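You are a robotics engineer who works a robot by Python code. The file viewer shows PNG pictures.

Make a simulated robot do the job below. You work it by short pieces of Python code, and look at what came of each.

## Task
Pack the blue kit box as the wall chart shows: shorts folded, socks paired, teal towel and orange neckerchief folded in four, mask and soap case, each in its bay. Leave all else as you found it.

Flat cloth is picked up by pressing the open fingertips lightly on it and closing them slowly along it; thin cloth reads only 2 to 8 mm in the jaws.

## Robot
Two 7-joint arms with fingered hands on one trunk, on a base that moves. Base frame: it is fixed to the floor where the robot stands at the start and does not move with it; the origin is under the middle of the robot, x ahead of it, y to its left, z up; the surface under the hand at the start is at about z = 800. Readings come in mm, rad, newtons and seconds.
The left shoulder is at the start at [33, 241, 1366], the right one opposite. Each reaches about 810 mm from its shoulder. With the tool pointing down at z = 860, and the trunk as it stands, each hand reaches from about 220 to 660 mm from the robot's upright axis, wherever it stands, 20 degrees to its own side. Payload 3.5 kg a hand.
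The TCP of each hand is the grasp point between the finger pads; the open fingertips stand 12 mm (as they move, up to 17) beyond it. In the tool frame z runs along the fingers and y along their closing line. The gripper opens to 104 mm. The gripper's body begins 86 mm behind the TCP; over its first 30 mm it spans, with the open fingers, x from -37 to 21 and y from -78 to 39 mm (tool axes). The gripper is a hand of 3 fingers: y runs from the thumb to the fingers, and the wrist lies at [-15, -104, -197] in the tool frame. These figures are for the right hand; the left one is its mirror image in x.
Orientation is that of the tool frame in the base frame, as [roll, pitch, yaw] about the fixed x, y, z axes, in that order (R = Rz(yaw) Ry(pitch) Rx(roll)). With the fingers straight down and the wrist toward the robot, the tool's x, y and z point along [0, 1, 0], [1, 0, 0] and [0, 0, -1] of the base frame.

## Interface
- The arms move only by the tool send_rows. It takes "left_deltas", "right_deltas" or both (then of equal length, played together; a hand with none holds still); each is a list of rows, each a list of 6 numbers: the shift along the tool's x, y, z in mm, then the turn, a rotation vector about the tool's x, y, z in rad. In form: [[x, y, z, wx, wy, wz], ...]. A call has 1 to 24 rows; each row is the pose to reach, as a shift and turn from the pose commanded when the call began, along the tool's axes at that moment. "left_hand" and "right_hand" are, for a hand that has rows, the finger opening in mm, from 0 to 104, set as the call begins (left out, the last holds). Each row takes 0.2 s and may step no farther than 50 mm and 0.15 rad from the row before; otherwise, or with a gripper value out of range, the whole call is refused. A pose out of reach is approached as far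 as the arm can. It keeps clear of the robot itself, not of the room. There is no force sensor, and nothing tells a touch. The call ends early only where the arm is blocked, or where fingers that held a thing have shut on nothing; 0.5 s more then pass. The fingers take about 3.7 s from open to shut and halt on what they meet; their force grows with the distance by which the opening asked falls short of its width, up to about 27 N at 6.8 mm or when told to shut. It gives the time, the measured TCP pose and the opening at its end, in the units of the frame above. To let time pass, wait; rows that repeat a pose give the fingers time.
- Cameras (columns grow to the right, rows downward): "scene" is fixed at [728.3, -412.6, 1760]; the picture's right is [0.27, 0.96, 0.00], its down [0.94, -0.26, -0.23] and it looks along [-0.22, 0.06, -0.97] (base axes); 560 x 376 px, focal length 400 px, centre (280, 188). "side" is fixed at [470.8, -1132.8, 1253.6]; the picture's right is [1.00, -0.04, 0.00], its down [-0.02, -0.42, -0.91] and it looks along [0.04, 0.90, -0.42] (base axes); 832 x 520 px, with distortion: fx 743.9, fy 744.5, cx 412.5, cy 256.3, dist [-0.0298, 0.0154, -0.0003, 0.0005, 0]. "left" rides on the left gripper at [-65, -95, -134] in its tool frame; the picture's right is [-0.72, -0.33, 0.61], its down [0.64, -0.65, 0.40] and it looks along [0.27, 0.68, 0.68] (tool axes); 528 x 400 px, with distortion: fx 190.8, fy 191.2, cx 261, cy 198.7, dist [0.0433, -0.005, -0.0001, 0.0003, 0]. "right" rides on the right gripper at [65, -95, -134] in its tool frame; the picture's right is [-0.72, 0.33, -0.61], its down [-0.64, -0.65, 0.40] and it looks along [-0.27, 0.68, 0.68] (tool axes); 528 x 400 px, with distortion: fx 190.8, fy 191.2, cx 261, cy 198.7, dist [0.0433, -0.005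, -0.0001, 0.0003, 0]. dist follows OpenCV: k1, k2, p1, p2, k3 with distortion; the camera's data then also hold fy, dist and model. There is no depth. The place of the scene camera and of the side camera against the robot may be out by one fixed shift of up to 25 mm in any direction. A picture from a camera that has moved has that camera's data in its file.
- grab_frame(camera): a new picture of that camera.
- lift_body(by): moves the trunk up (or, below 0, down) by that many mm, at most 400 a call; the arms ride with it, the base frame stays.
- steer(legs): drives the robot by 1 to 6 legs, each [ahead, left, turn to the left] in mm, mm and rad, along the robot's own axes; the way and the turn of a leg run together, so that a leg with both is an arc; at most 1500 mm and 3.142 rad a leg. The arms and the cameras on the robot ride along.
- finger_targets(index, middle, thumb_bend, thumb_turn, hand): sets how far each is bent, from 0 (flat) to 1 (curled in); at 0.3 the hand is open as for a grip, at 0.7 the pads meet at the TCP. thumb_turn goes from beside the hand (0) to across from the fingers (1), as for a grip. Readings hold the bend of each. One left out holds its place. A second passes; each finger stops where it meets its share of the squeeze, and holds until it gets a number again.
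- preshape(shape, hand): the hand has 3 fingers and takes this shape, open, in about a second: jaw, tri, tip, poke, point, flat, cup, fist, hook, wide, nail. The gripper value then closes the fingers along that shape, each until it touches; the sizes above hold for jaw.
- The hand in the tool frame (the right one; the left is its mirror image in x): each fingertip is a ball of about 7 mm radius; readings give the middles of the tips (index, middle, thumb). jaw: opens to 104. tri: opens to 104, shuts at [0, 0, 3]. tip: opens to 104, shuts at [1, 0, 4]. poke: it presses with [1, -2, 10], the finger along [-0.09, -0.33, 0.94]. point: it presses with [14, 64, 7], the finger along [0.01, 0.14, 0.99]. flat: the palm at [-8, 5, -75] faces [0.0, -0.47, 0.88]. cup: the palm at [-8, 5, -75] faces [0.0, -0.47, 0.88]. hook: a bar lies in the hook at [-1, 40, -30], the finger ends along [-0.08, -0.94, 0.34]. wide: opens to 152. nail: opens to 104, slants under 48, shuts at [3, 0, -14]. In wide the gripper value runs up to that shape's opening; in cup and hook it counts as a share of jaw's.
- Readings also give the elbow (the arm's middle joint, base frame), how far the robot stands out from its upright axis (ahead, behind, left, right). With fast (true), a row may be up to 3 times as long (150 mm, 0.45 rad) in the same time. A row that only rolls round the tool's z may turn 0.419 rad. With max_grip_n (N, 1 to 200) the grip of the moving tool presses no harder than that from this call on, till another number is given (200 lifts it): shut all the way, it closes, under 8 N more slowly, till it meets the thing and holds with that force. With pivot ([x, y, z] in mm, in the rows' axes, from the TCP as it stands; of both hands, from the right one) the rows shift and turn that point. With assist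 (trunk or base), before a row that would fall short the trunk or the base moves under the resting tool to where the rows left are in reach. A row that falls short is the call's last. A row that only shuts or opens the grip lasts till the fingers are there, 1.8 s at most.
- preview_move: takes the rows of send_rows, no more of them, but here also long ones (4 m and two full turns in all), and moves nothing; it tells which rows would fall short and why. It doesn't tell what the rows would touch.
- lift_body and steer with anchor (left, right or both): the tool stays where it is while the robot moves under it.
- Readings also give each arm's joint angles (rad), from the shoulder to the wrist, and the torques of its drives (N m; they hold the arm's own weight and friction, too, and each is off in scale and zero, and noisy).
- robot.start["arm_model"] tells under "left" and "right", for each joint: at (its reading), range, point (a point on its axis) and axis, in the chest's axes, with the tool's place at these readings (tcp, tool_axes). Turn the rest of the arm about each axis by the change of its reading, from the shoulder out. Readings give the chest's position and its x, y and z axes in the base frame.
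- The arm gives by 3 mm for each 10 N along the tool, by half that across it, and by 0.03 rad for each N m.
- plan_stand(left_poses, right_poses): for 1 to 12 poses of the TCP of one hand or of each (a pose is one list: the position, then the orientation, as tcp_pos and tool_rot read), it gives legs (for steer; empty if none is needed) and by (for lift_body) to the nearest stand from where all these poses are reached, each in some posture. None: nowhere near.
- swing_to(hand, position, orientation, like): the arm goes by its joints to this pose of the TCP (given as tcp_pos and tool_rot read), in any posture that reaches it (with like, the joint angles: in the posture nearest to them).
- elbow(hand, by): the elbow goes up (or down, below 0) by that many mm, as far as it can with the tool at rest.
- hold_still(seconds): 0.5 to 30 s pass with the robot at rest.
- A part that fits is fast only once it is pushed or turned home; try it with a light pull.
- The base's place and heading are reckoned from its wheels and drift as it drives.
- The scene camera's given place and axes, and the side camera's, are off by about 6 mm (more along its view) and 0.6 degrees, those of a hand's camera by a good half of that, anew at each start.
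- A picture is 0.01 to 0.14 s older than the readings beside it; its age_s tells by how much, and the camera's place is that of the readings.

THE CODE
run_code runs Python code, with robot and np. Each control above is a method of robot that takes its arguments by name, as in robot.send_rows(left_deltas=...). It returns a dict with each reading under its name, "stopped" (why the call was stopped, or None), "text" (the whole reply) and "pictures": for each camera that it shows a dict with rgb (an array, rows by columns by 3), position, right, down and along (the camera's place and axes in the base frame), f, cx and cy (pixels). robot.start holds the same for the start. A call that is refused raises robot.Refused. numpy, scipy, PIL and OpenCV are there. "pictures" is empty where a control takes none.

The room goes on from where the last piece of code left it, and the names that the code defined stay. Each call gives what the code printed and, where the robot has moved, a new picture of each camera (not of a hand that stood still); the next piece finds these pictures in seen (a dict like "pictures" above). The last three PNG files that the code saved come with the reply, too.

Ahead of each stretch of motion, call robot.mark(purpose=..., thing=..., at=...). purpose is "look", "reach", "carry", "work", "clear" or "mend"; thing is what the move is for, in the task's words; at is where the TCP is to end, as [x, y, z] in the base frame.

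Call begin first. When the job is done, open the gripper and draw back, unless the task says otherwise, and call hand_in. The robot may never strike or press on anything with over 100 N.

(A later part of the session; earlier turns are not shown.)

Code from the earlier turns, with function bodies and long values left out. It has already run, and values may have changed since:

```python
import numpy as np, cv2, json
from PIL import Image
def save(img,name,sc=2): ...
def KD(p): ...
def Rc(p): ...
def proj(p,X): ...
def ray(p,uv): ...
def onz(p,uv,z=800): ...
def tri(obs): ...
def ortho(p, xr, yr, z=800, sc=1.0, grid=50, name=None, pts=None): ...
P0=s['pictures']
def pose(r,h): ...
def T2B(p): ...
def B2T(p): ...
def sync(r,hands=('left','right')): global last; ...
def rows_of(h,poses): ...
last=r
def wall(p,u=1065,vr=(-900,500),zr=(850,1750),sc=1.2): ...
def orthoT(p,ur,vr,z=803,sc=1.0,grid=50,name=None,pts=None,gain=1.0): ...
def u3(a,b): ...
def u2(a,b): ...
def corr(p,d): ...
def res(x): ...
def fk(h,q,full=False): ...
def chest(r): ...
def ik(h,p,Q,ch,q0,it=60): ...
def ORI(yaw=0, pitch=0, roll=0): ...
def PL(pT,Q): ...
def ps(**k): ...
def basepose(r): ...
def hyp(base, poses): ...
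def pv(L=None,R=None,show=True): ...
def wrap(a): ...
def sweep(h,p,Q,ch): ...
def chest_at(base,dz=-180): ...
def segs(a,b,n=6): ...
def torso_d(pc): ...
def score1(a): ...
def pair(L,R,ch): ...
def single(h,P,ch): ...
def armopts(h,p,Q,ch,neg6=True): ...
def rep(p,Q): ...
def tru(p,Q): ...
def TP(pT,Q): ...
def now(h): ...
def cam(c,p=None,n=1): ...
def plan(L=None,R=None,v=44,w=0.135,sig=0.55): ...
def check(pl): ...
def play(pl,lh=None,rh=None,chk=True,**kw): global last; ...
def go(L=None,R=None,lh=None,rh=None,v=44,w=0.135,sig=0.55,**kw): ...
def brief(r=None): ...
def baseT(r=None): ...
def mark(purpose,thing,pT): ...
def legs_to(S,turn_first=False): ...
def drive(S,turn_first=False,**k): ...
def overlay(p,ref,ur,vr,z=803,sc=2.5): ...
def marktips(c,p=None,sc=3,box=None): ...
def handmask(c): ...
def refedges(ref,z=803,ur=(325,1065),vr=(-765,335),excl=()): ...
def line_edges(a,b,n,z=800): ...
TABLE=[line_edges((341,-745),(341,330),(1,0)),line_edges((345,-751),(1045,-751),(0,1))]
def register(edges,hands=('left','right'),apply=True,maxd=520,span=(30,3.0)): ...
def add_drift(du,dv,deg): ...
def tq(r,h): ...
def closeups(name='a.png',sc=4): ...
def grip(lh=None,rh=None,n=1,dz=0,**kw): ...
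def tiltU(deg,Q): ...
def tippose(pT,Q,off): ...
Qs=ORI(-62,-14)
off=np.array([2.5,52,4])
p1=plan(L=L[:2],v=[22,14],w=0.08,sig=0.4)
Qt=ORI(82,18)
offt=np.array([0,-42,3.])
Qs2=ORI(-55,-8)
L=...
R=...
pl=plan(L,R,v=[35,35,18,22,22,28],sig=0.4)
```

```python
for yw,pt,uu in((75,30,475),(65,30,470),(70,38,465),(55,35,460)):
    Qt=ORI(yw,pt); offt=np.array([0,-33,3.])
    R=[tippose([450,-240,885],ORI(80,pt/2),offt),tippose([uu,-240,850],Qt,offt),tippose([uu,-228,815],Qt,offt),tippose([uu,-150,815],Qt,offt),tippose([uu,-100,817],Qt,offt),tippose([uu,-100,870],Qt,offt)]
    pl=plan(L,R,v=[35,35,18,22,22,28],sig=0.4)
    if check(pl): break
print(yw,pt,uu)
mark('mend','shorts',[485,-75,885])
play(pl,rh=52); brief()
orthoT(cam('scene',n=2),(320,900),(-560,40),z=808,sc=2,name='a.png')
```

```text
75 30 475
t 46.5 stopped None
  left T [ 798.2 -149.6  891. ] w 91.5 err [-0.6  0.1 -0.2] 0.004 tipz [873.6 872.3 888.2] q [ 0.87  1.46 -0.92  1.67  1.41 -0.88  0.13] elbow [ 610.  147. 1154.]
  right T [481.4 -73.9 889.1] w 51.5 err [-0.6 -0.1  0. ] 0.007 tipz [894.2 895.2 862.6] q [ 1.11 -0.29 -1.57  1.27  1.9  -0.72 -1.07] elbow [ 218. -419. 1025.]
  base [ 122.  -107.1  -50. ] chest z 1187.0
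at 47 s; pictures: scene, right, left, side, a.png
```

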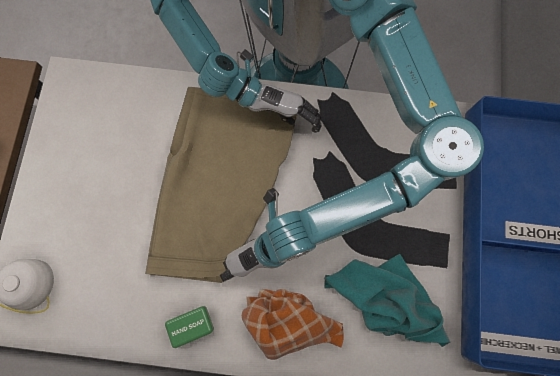

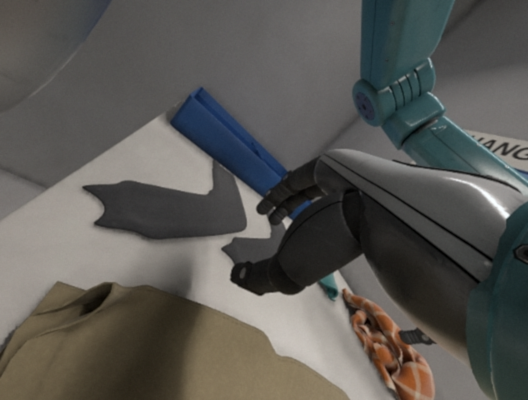

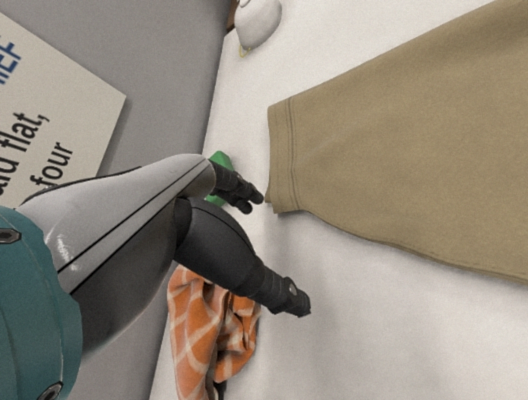

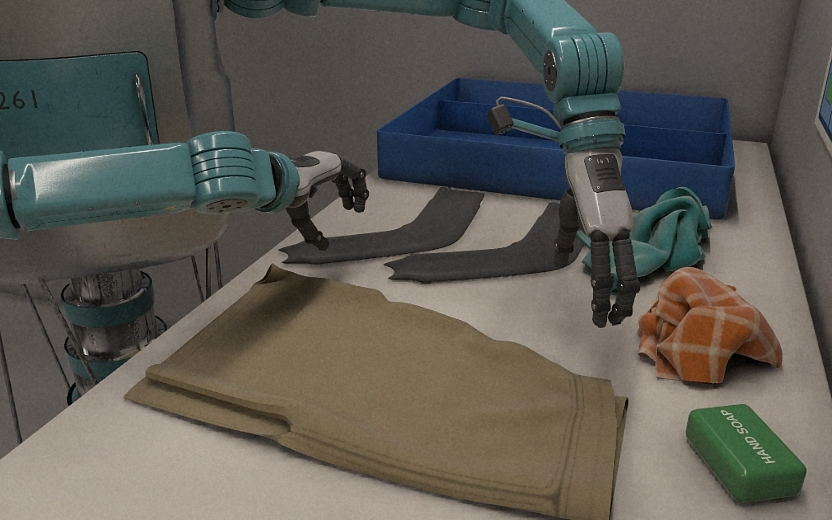

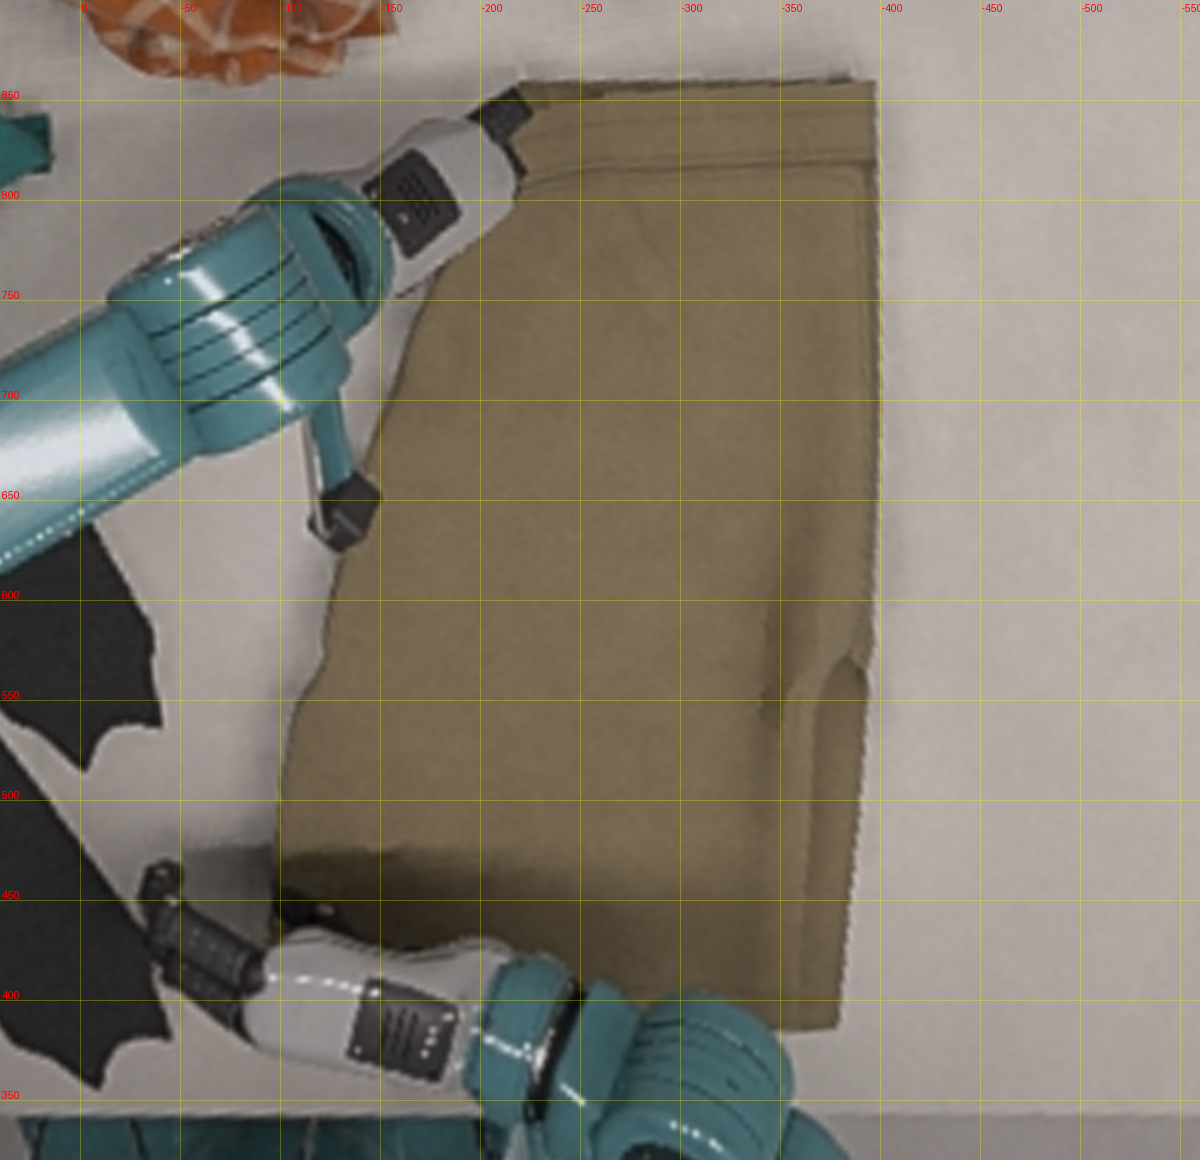

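```python
sd=cam('side',P0['side'])
def axis_dist(px,b):
    d=B2T(ray(sd,px)[0]); o=B2T(sd['position']); t=((b-o[:2])@d[:2])/(d[:2]@d[:2]); X=o+t*d; return np.linalg.norm(X[:2]-b).round(),X.round()
for px in[(178,130),(175,190),(160,212),(130,226),(188,90)]: print('front',px,axis_dist(px,np.array([-2.5,2.7])))
for px in[(235,130),(232,210),(215,245),(221,280)]: print('72left',px,axis_dist(px,np.array([122,-107])))
# box from the side camera (rim z 887)
for nm,px in dict(NR=(756,264),FR=(1468,333),NL=(913,157),FL=(1458,198)).items(): print(nm,B2T(onz(sd,u2(*px),887)).round())
sc_=cam('scene',P0['scene'])
print('divider at right wall',[ (B2T(tri([(sd,u2(1141,299)),(sc_,u3(1447,724))])[0]).round())])
for z in(860,870,880):
    print(z,[ (nm,B2T(onz(sd,u2(*px),z))[0,:2].round().tolist()) for nm,px in dict(crossL=(1202,199),near0=(877,201),near1=(1178,225),far0=(1180,243),far1=(1450,267)).items()])
for bu in(125,140):
  for yw in(12,20):
    S=(bu,-310,0)
    L=hyp(S,[TP([780,-230,900],ORI(-yw)),TP([818,-238,813],ORI(-yw))]);R=hyp(S,[TP([780,-390,900],ORI(yw)),TP([822,-380,813],ORI(yw))])
    print(bu,yw); pv(L,R); print(pair(TP([818,-238,813],ORI(-yw)),TP([822,-380,813],ORI(yw)),chest_at(S)))
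```

```text
front (178, 130) (np.float64(159.0), array([123., 100., 930.]))
front (175, 190) (np.float64(141.0), array([108.,  91., 831.]))
front (160, 212) (np.float64(113.0), array([ 84.,  75., 795.]))
front (130, 226) (np.float64(63.0), array([ 44.,  45., 776.]))
front (188, 90) (np.float64(182.0), array([143., 112., 993.]))
72left (235, 130) (np.float64(204.0), array([292.,   6., 969.]))
72left (232, 210) (np.float64(188.0), array([277.,  -0., 851.]))
72left (215, 245) (np.float64(158.0), array([249., -13., 797.]))
72left (221, 280) (np.float64(160.0), array([251., -12., 739.]))
NR [[366. 338. 887.]]
FR [[957. 339. 887.]]
NL [[363. 829. 887.]]
FL [[960. 820. 887.]]
divider at right wall [array([706., 335., 890.])]
860 [('crossL', [696.0, 844.0]), ('near0', [357.0, 714.0]), ('near1', [687.0, 715.0]), ('far0', [699.0, 642.0]), ('far1', [953.0, 639.0])]
870 [('crossL', [701.0, 799.0]), ('near0', [370.0, 673.0]), ('near1', [692.0, 674.0]), ('far0', [704.0, 603.0]), ('far1', [951.0, 600.0])]
880 [('crossL', [705.0, 755.0]), ('near0', [383.0, 632.0]), ('near1', [697.0, 633.0]), ('far0', [708.0, 564.0]), ('far1', [949.0, 561.0])]
125 12
every row is in reach
(np.float64(4.491044586179015), (array([ 1.07,  0.03, -0.62,  0.81,  0.32, -1.  ,  0.29]), array([ 1.52, -0.09, -2.15,  0.48,  1.67, -0.55,  0.51]), 73, 9, 4))
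125 20
every row is in reach
(np.float64(0.9889733051683152), (array([ 1.15,  0.12, -0.87,  0.78,  0.64, -0.91,  0.2 ]), array([ 1.51, -0.09, -2.16,  0.41,  1.94, -0.52,  0.15]), 65, 1, 35))
140 12
every row is in reach
(np.float64(4.491044586179015), (array([ 1.41,  0.25, -1.65,  0.95,  0.94, -0.77,  0.82]), array([ 1.58, -0.  , -2.17,  0.71,  1.46, -0.54,  0.77]), 104, 50, 4))
140 20
every row is in reach
(np.float64(34.918047323508404), (array([ 1.42,  0.27, -1.66,  0.93,  1.08, -0.69,  0.59]), array([ 1.58,  0.01, -2.18,  0.68,  1.69, -0.48,  0.45]), 106, 42, 35))
at 47 s; pictures: scene, side
```

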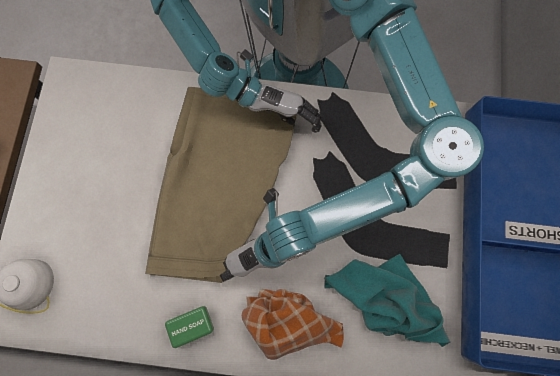

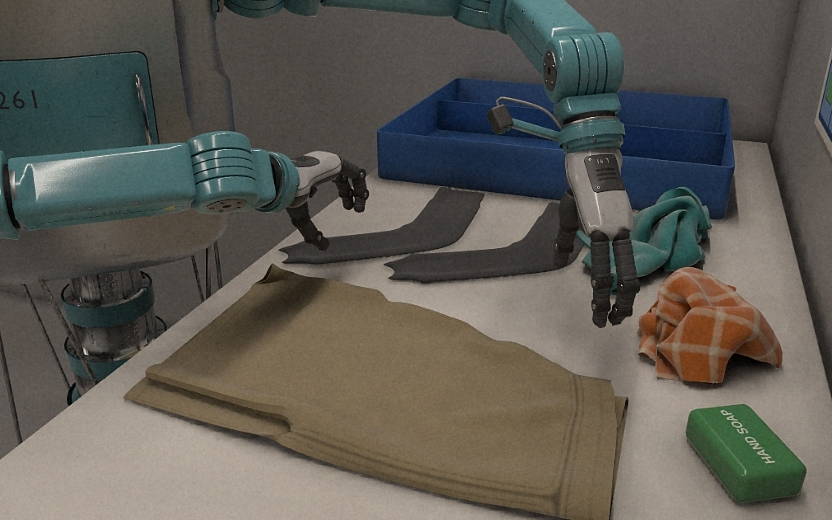

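```python
def arc_to(S):
    b=baseT(); d=np.array(S[:2])-b[:2]; th=np.radians(S[2]-b[2]); a=np.radians(b[2])+th/2
    k=1 if abs(th)<1e-3 else (th/2)/np.sin(th/2)
    return [[float(k*(np.cos(a)*d[0]+np.sin(a)*d[1])),float(k*(-np.sin(a)*d[0]+np.cos(a)*d[1])),float(th)]]
def arc(S,**k):
    r=robot.steer(legs=arc_to(S),**k); sync(r)
    if r['stopped']: print(r['text'])
    return r
S2=(145,-310,0)
Lp=hyp(S2,[TP([770,-215,925],ORI(-20))]);Rp=hyp(S2,[TP([770,-405,925],ORI(20))])
mark('reach','shorts',[770,-215,925])
go([TP([720,-330,935],ORI(-62))]+Lp,[TP([500,-380,935],ORI(25))]+Rp,lh=50,rh=50,v=48); brief()
arc(S2); brief()
```

```text
t 50.2 stopped None
  left T [ 609.  -506.3  925.5] w 49.3 err [-0.3  0.5  0.5] 0.004 tipz [914.4 914.6 915.1] q [ 1.26  0.48 -1.08  1.49  0.8  -1.24  0.57] elbow [ 604. -129. 1073.]
  right T [ 467.6 -633.8  925.1] w 50.2 err [-0.4  0.   0.1] 0.002 tipz [913.9 914.4 914.7] q [ 1.68  0.42 -1.73  1.39  1.12 -0.89  0.79] elbow [  92. -597. 1170.]
  base [ 122.  -107.1  -50. ] chest z 1186.8
t 52.9 stopped None
  left T [ 767.7 -205.3  925.5] w 49.3 err [0. 0. 0.] 0.0 tipz [914.3 914.6 915.2] q [ 1.26  0.47 -1.08  1.49  0.8  -1.24  0.57] elbow [ 481.   40. 1074.]
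  right T [ 769.4 -395.   925.2] w 50.2 err [0. 0. 0.] 0.0 tipz [913.9 914.5 914.8] q [ 1.68  0.42 -1.73  1.39  1.12 -0.89  0.79] elbow [ 494. -652. 1170.]
  base [ 144.5 -308.7   -1.1] chest z 1186.9
at 53 s; pictures: scene, right, left, side
```

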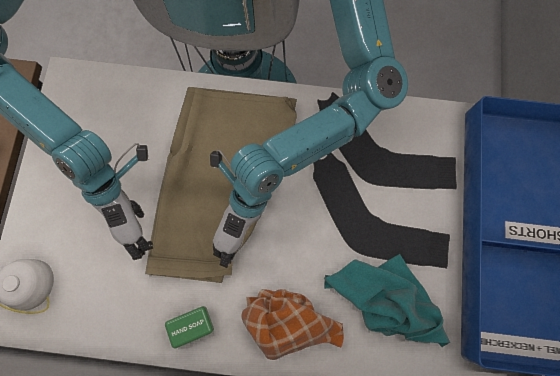

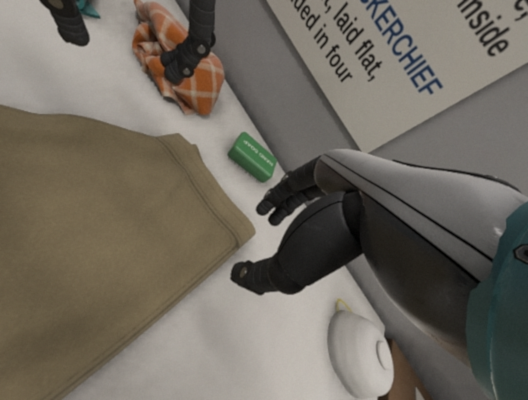

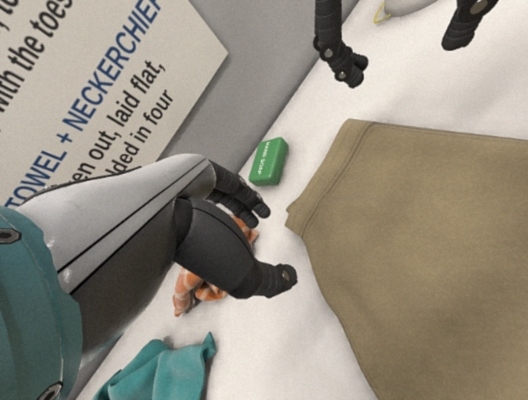

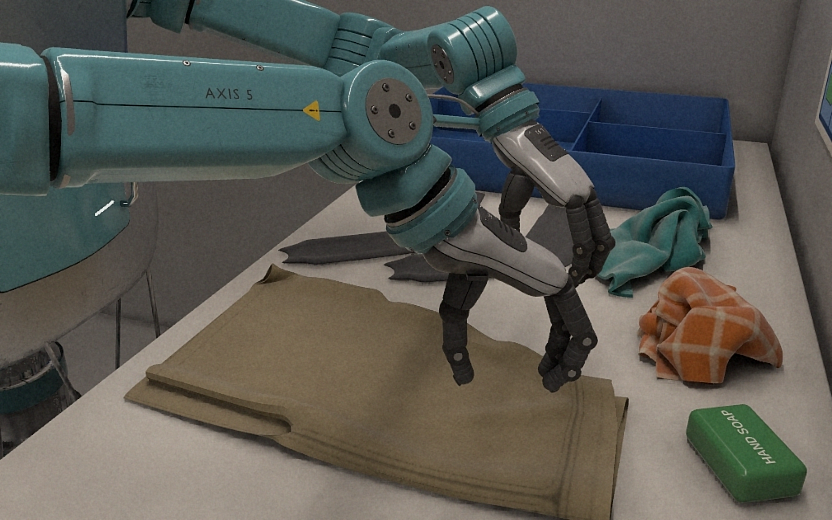

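```python
sc_=cam('scene',n=2)
E=refedges(sc_,z=806,ur=(360,875),vr=(-420,-80)); 
BACK=[line_edges((1051,-700),(1051,300),(-1,0))]
register([E]+TABLE+BACK,span=(15,2)); 
a=overlay(cam('left'),sc_,(700,1060),(-460,-140),z=808,sc=2.5); b=overlay(cam('right'),sc_,(700,1060),(-460,-140),z=808,sc=2.5)
Image.fromarray(np.hstack([a,b])).save('a.png')
marktips('side',sc=3,box=(400,150,700,520)).save('b.png')
marktips('scene',sc=5,box=(100,180,300,300)).save('c.png')
```

```text
drift du,dv,deg [-2.9 -4. ] 1.81 score 0.12 [822, 774]
at 53 s; pictures: a.png, b.png, c.png
```

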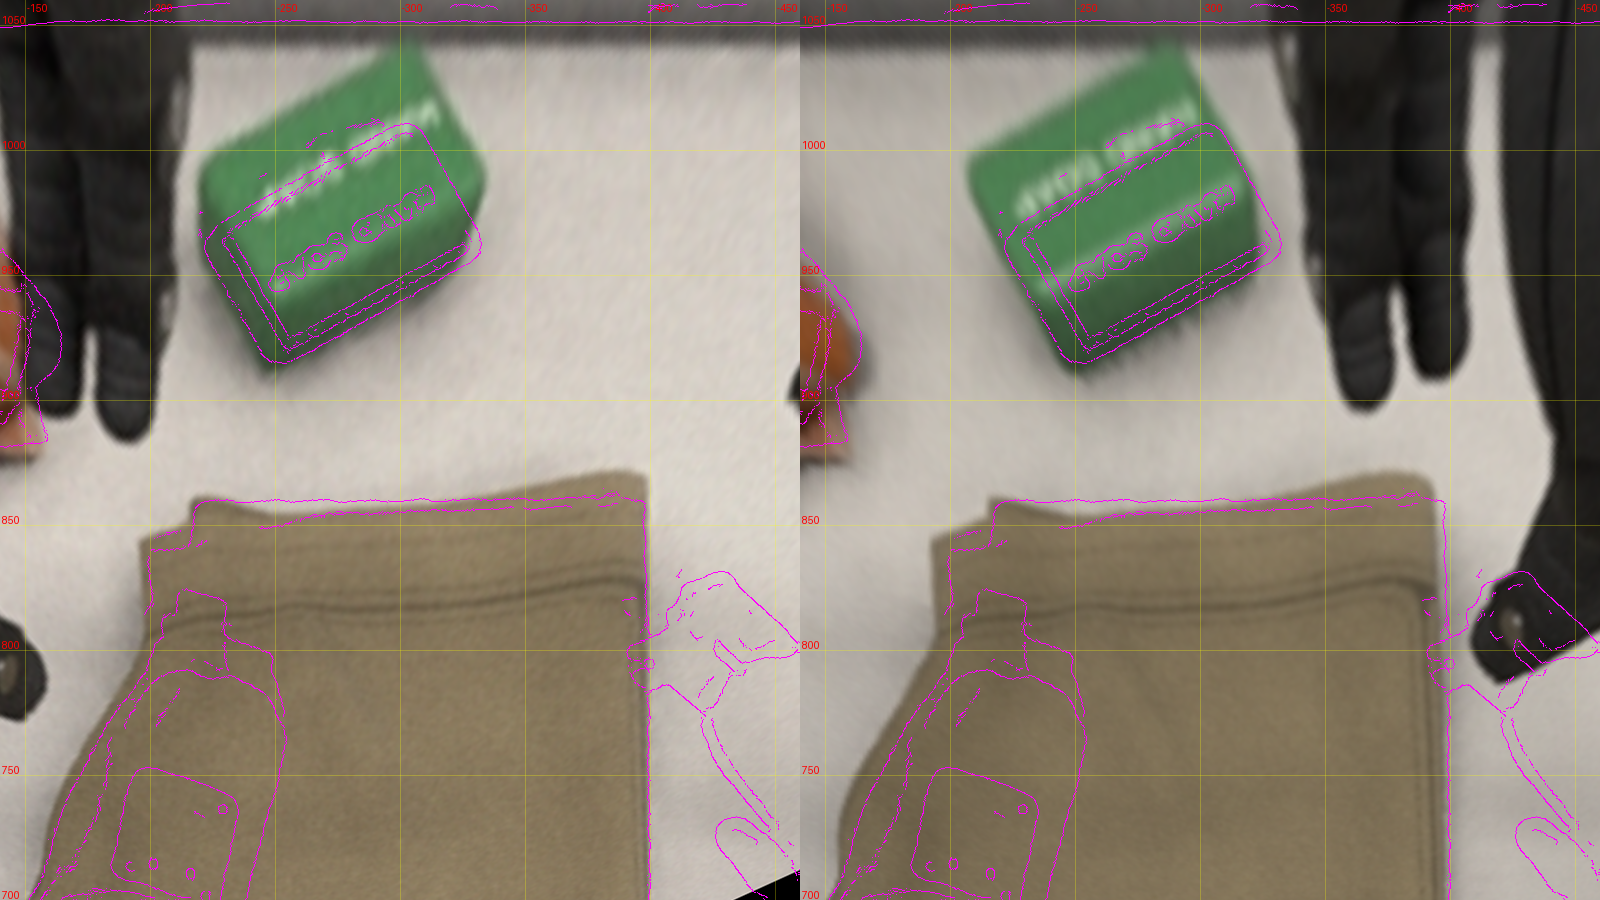

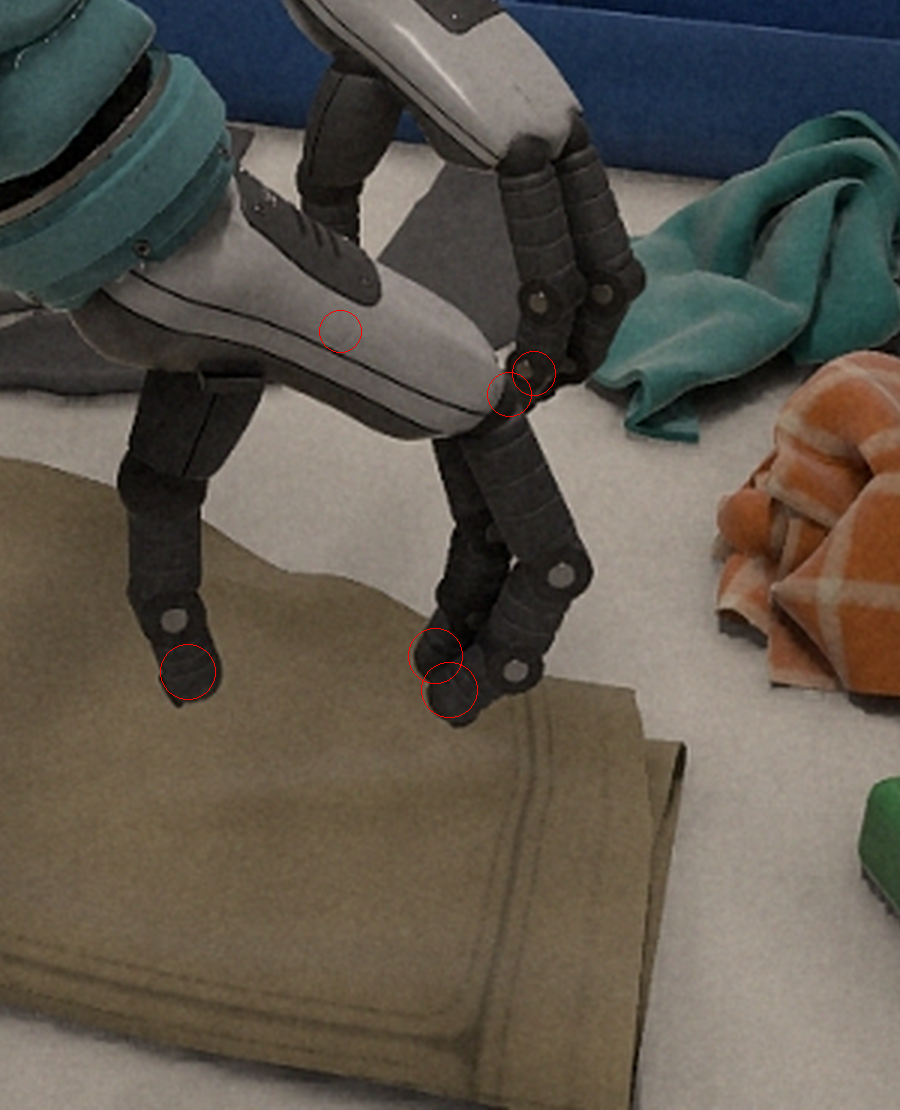

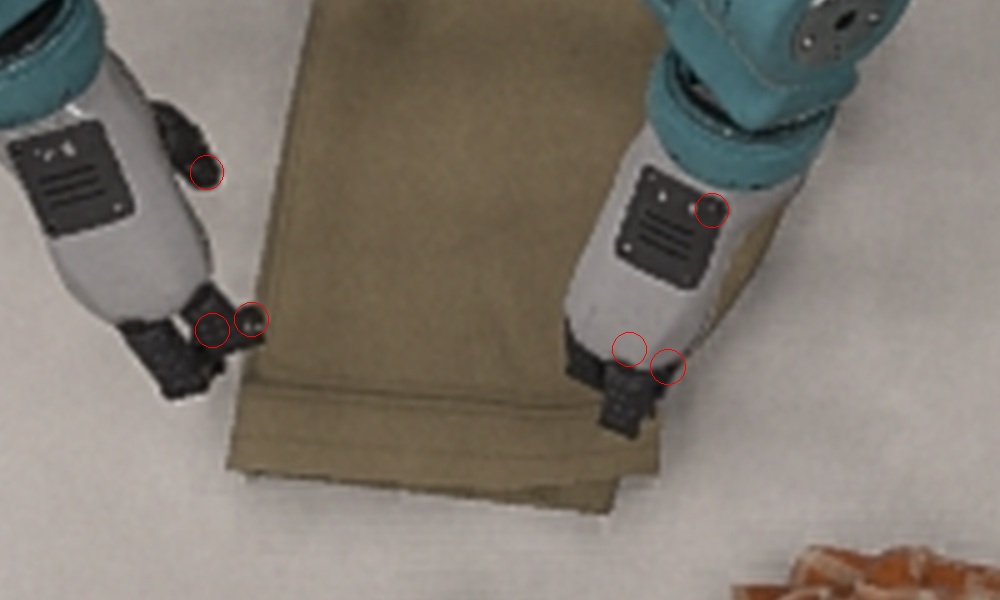

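```python
mark('reach','shorts',[809,-245,812])
go([TP([809,-245,850],ORI(-20,1)),TP([809,-245,812.5],ORI(-20,1))],[TP([814,-373,850],ORI(20,1)),TP([814,-373,812.5],ORI(20,1))],v=[36,14],sig=0.45); brief()
def gap(h):
    t=np.array(last[h+'_fingertips']); return np.round([np.linalg.norm(t[0]-t[2])-14,np.linalg.norm(t[1]-t[2])-14,t[0,1]-t[2,1],t[1,1]-t[2,1]],1)
mark('work','shorts',[809,-245,812])
grip(0,0); brief(); print(gap('left'),gap('right'))
closeups()
```

```text
t 54.7 stopped None
  left T [ 809.8 -245.4  816.1] w 49.3 err [ 0.8 -0.4  3.6] 0.009 tipz [805.4 806.  805. ] q [ 1.19  0.16 -1.13  0.92  0.71 -0.88  0.4 ] elbow [ 479.  -46. 1044.]
  right T [ 814.5 -372.6  815.6] w 49.9 err [0.5 0.4 3.1] 0.004 tipz [805.  805.4 804.6] q [ 1.46  0.19 -1.75  0.89  1.12 -0.65  0.64] elbow [ 505. -579. 1103.]
  base [ 141.7 -312.9    0.7] chest z 1186.9
t 57.8 stopped None
  left T [ 809.4 -247.4  817.1] w 0.0 err [ 0.4 -2.4  4.6] 0.009 tipz [807.1 805.4 807.1] q [ 1.19  0.16 -1.13  0.92  0.72 -0.88  0.4 ] elbow [ 479.  -46. 1044.]
  right T [ 814.5 -369.7  817.2] w 2.6 err [0.5 3.3 4.7] 0.011 tipz [807.3 806.6 809. ] q [ 1.46  0.19 -1.75  0.89  1.12 -0.64  0.64] elbow [ 505. -579. 1103.]
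  base [ 141.7 -312.9    0.7] chest z 1186.8
[ 2.1  3.6 14.8 14. ] [ 2.5  5.1 15.6 16.3]
at 58 s; pictures: scene, right, left, side, a.png
```

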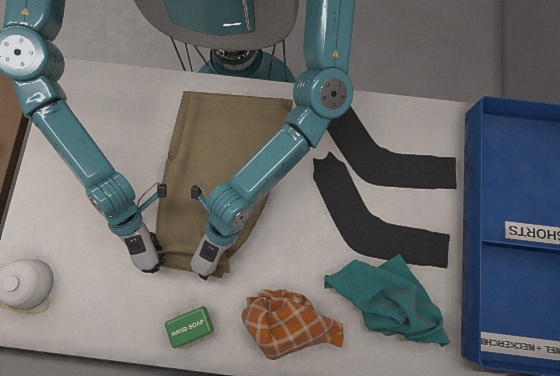

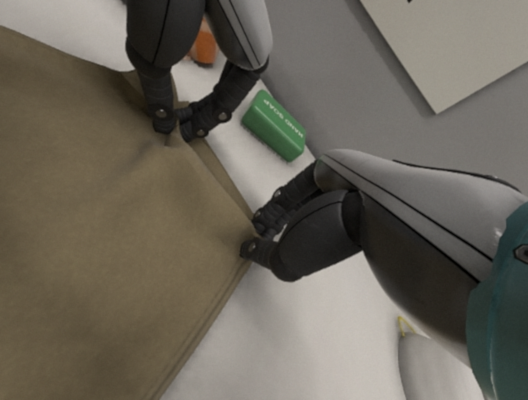

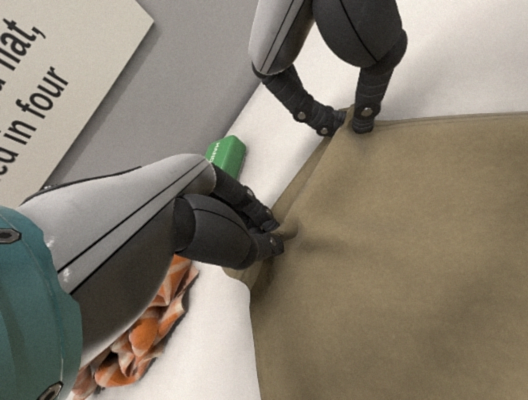

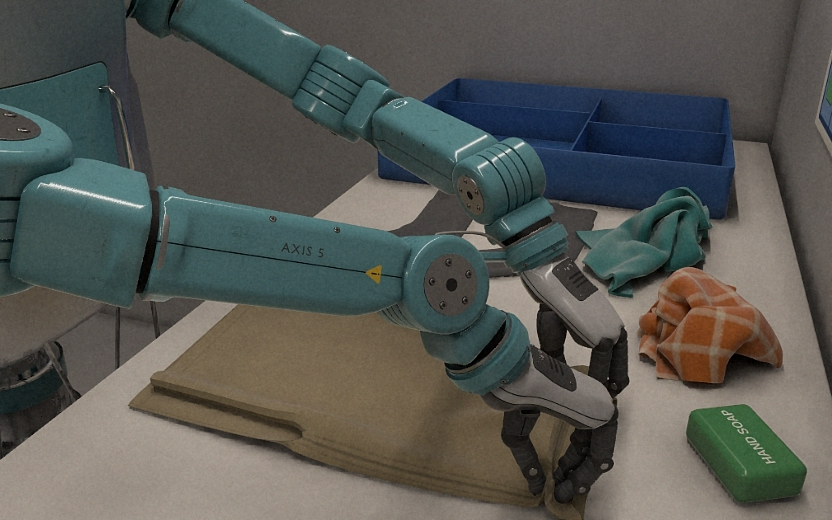

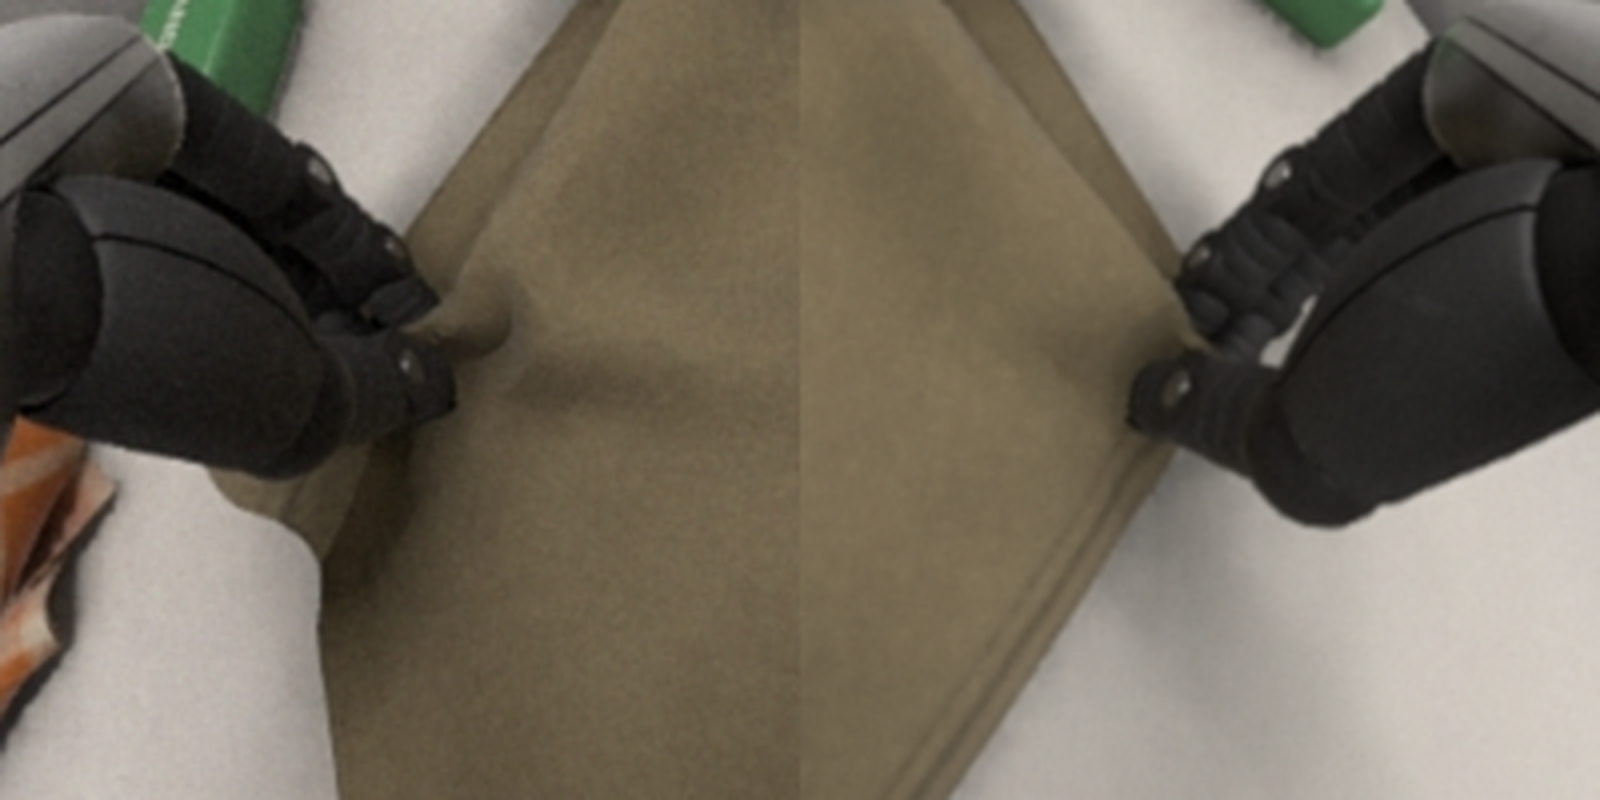

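```python
mark('carry','shorts',[780,-248,930])
go([TP([808,-248,835],ORI(-20,1)),TP([780,-248,930],ORI(-20,8))],[TP([813,-370,835],ORI(20,1)),TP([785,-370,930],ORI(20,8))],v=[14,30],sig=0.45); brief(); print(gap('left'),gap('right'))
marktips('side',sc=3,box=(350,200,750,520)).save('a.png')
```

```text
t 59.4 stopped None
  left T [ 779.9 -248.3  929.8] w 0.0 err [-0.1 -0.3 -0.2] 0.002 tipz [920.8 920.  919.2] q [ 1.24  0.36 -1.09  1.45  0.65 -1.13  0.62] elbow [ 476.   14. 1063.]
  right T [ 784.3 -370.   930.4] w 0.0 err [-0.7 -0.   0.4] 0.005 tipz [918.6 919.4 918.8] q [ 1.66  0.43 -1.72  1.44  0.9  -0.84  0.99] elbow [ 500. -649. 1162.]
  base [ 141.7 -312.9    0.7] chest z 1186.3
[ 2.1  2.8 14.8 12.7] [ 1.8  3.7 14.8 13. ]
at 60 s; pictures: scene, right, left, side, a.png
```

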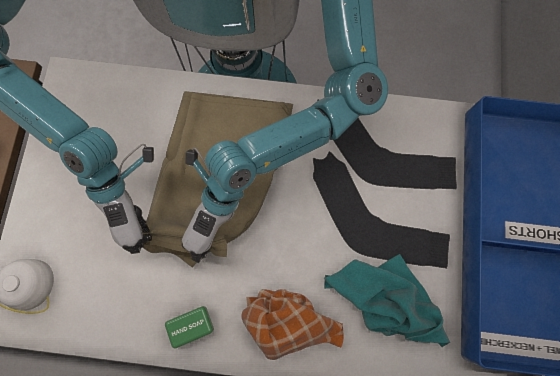

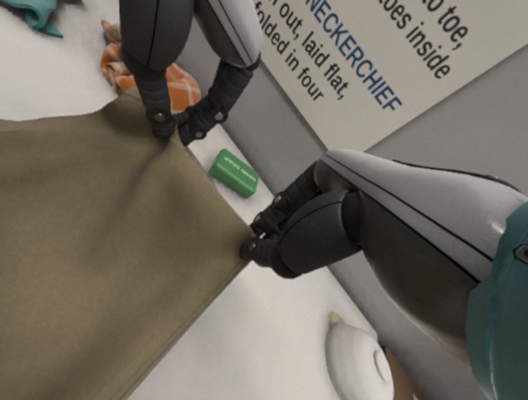

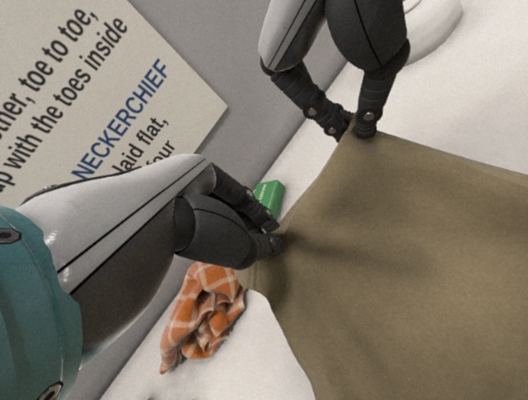

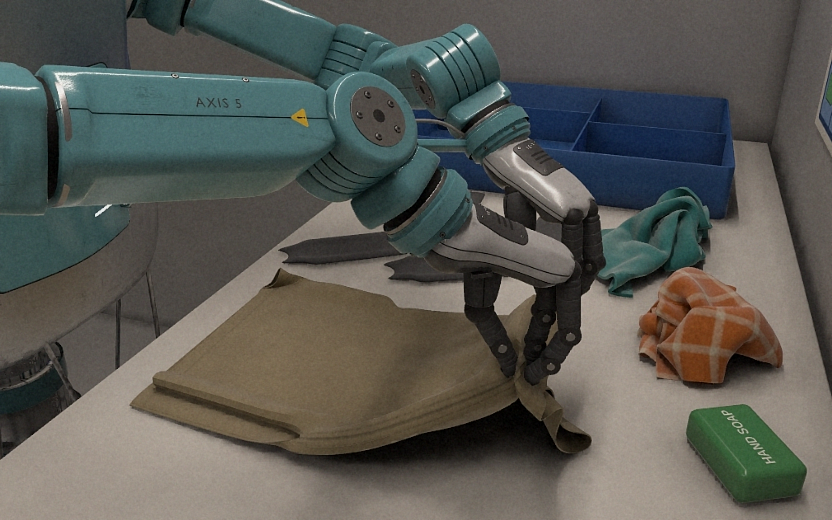

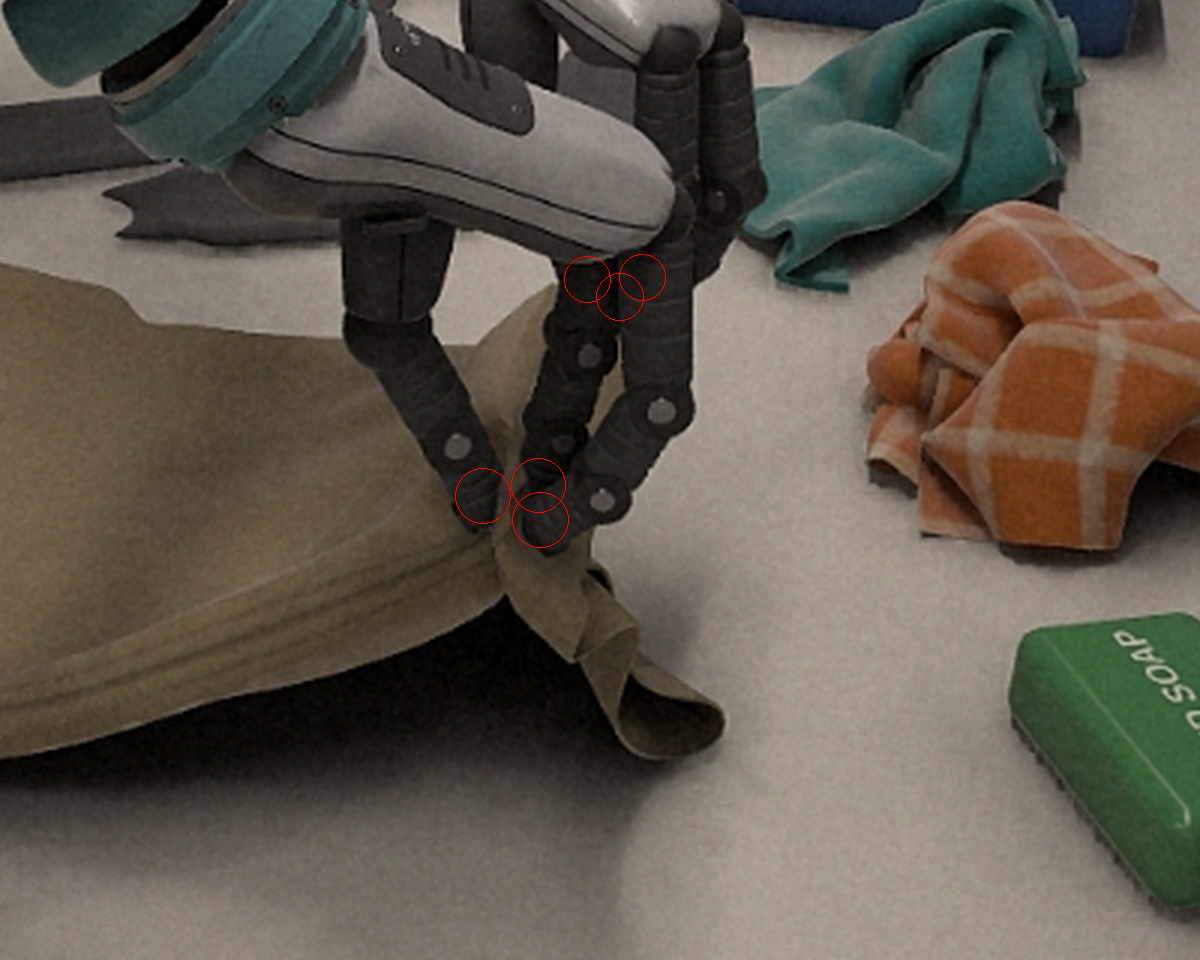

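```python
mark('mend','shorts',[812,-247,820])
go([TP([806,-248,855],ORI(-20,2)),TP([812,-248,820],ORI(-20,1))],[TP([811,-370,855],ORI(20,2)),TP([817,-370,820],ORI(20,1))],v=[26,16],sig=0.45); brief()
marktips('side',sc=3,box=(350,200,750,520)).save('a.png')
a=np.array(orthoT(cam('scene',n=2),(700,920),(-440,-140),z=808,sc=4,grid=25)); Image.fromarray(a).save('b.png')
```

```text
t 61.4 stopped None
  left T [ 812.3 -248.6  820.6] w 0.0 err [ 0.3 -0.6  0.6] 0.007 tipz [809.8 810.  810.7] q [ 1.2   0.15 -1.12  0.9   0.72 -0.89  0.38] elbow [ 480.  -49. 1047.]
  right T [ 817.3 -369.8  821. ] w 0.0 err [0.3 0.2 1. ] 0.005 tipz [809.  810.  810.9] q [ 1.47  0.18 -1.75  0.88  1.13 -0.66  0.62] elbow [ 506. -576. 1106.]
  base [ 141.7 -312.9    0.7] chest z 1186.3
at 61 s; pictures: scene, right, left, side, a.png, b.png
```

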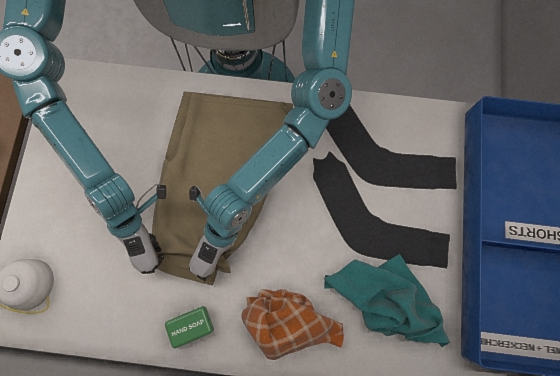

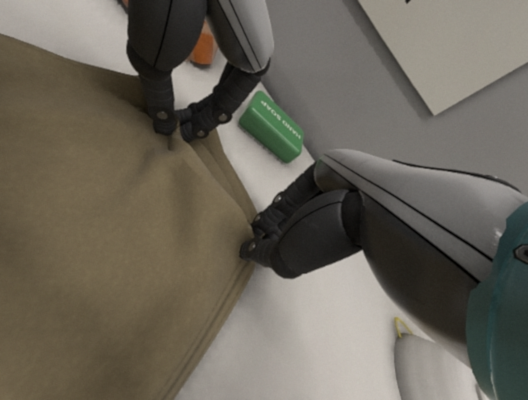

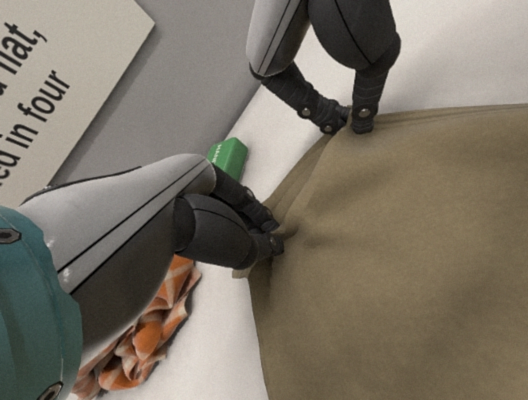

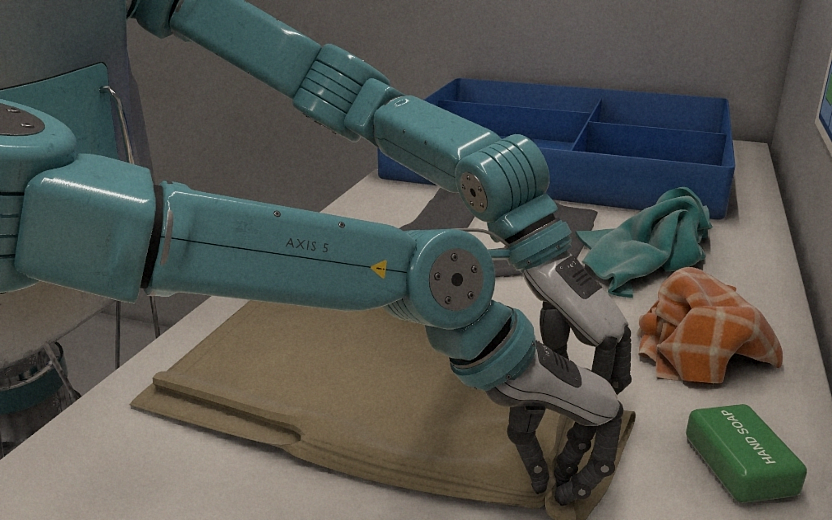

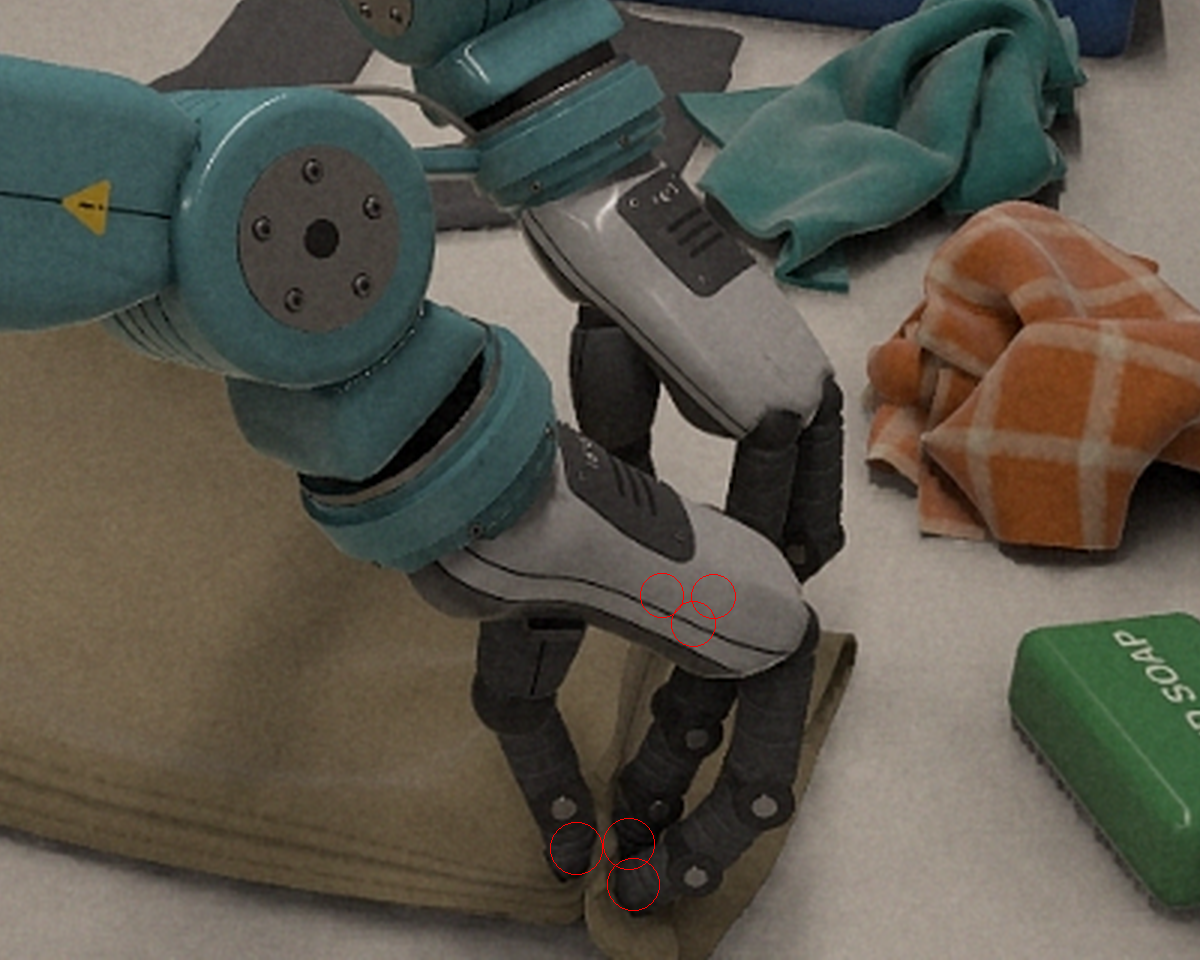

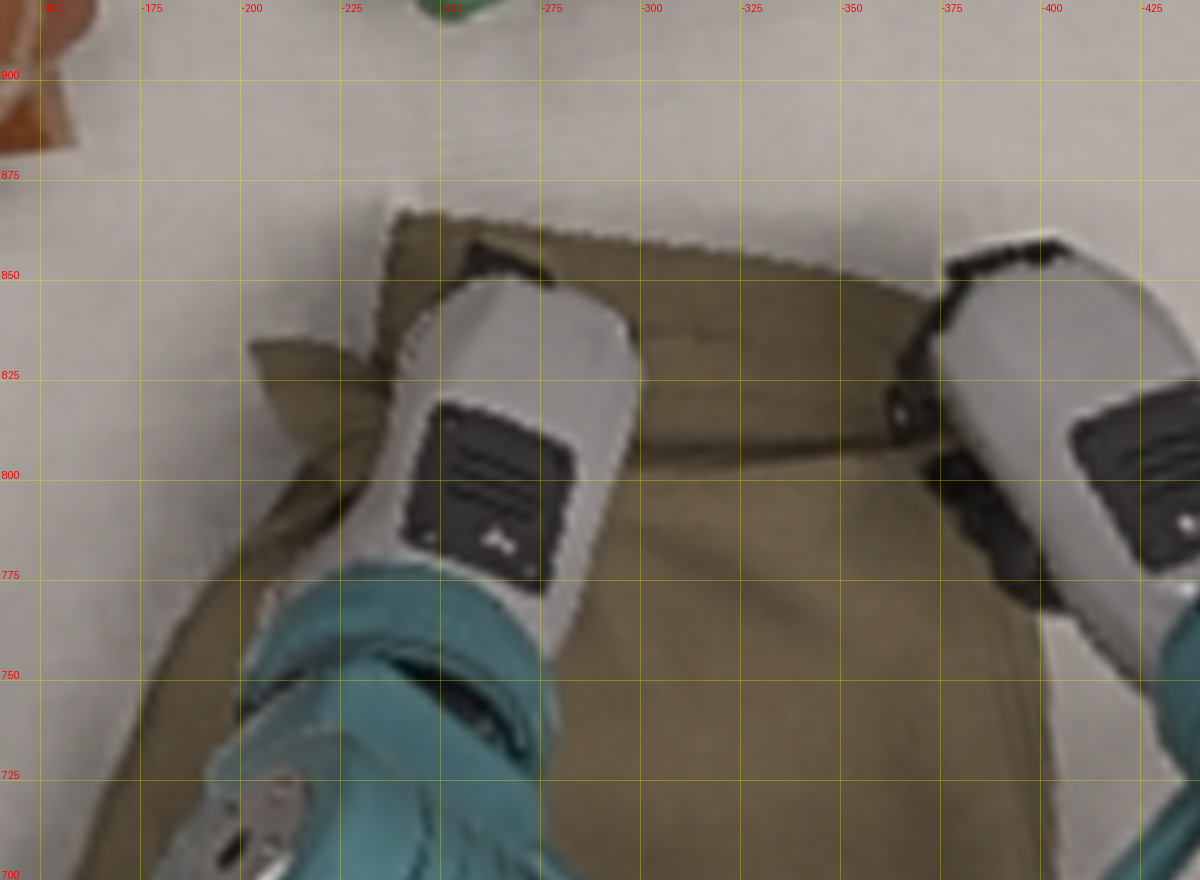

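```python
mark('mend','shorts',[838,-258,830])
n=10
p0,Q0=now('left'); p1=np.array([838,-258,831.])
play({'left':[TP(p0+(p1-p0)*np.array([min(1,(i+1)/9)]*2+[min(1,(i+1)/5)]),Q0) for i in range(n)]},lh=62); brief()
marktips('side',sc=3,box=(400,280,750,520)).save('a.png')
a=np.array(orthoT(cam('scene',n=2),(720,920),(-400,-180),z=808,sc=4,grid=25)); b=np.array(orthoT(cam('right',n=2),(720,920),(-400,-180),z=808,sc=4,grid=25)); Image.fromarray(np.hstack([a,b])).save('b.png')
closeups('c.png')
```

```text
t 63.6 stopped None
  left T [ 837.3 -257.8  831. ] w 61.4 err [-0.7  0.2  0. ] 0.004 tipz [820.1 820.4 820.5] q [ 1.29  0.01 -1.09  0.61  0.81 -0.83  0.23] elbow [ 492.  -91. 1071.]
  right T [ 817.2 -370.1  820.8] w 0.0 err [ 0.2 -0.1  0.8] 0.004 tipz [808.8 809.9 810.7] q [ 1.47  0.19 -1.75  0.88  1.13 -0.66  0.63] elbow [ 507. -577. 1106.]
  base [ 141.7 -312.9    0.7] chest z 1186.3
at 64 s; pictures: scene, left, side, a.png, b.png, c.png
```

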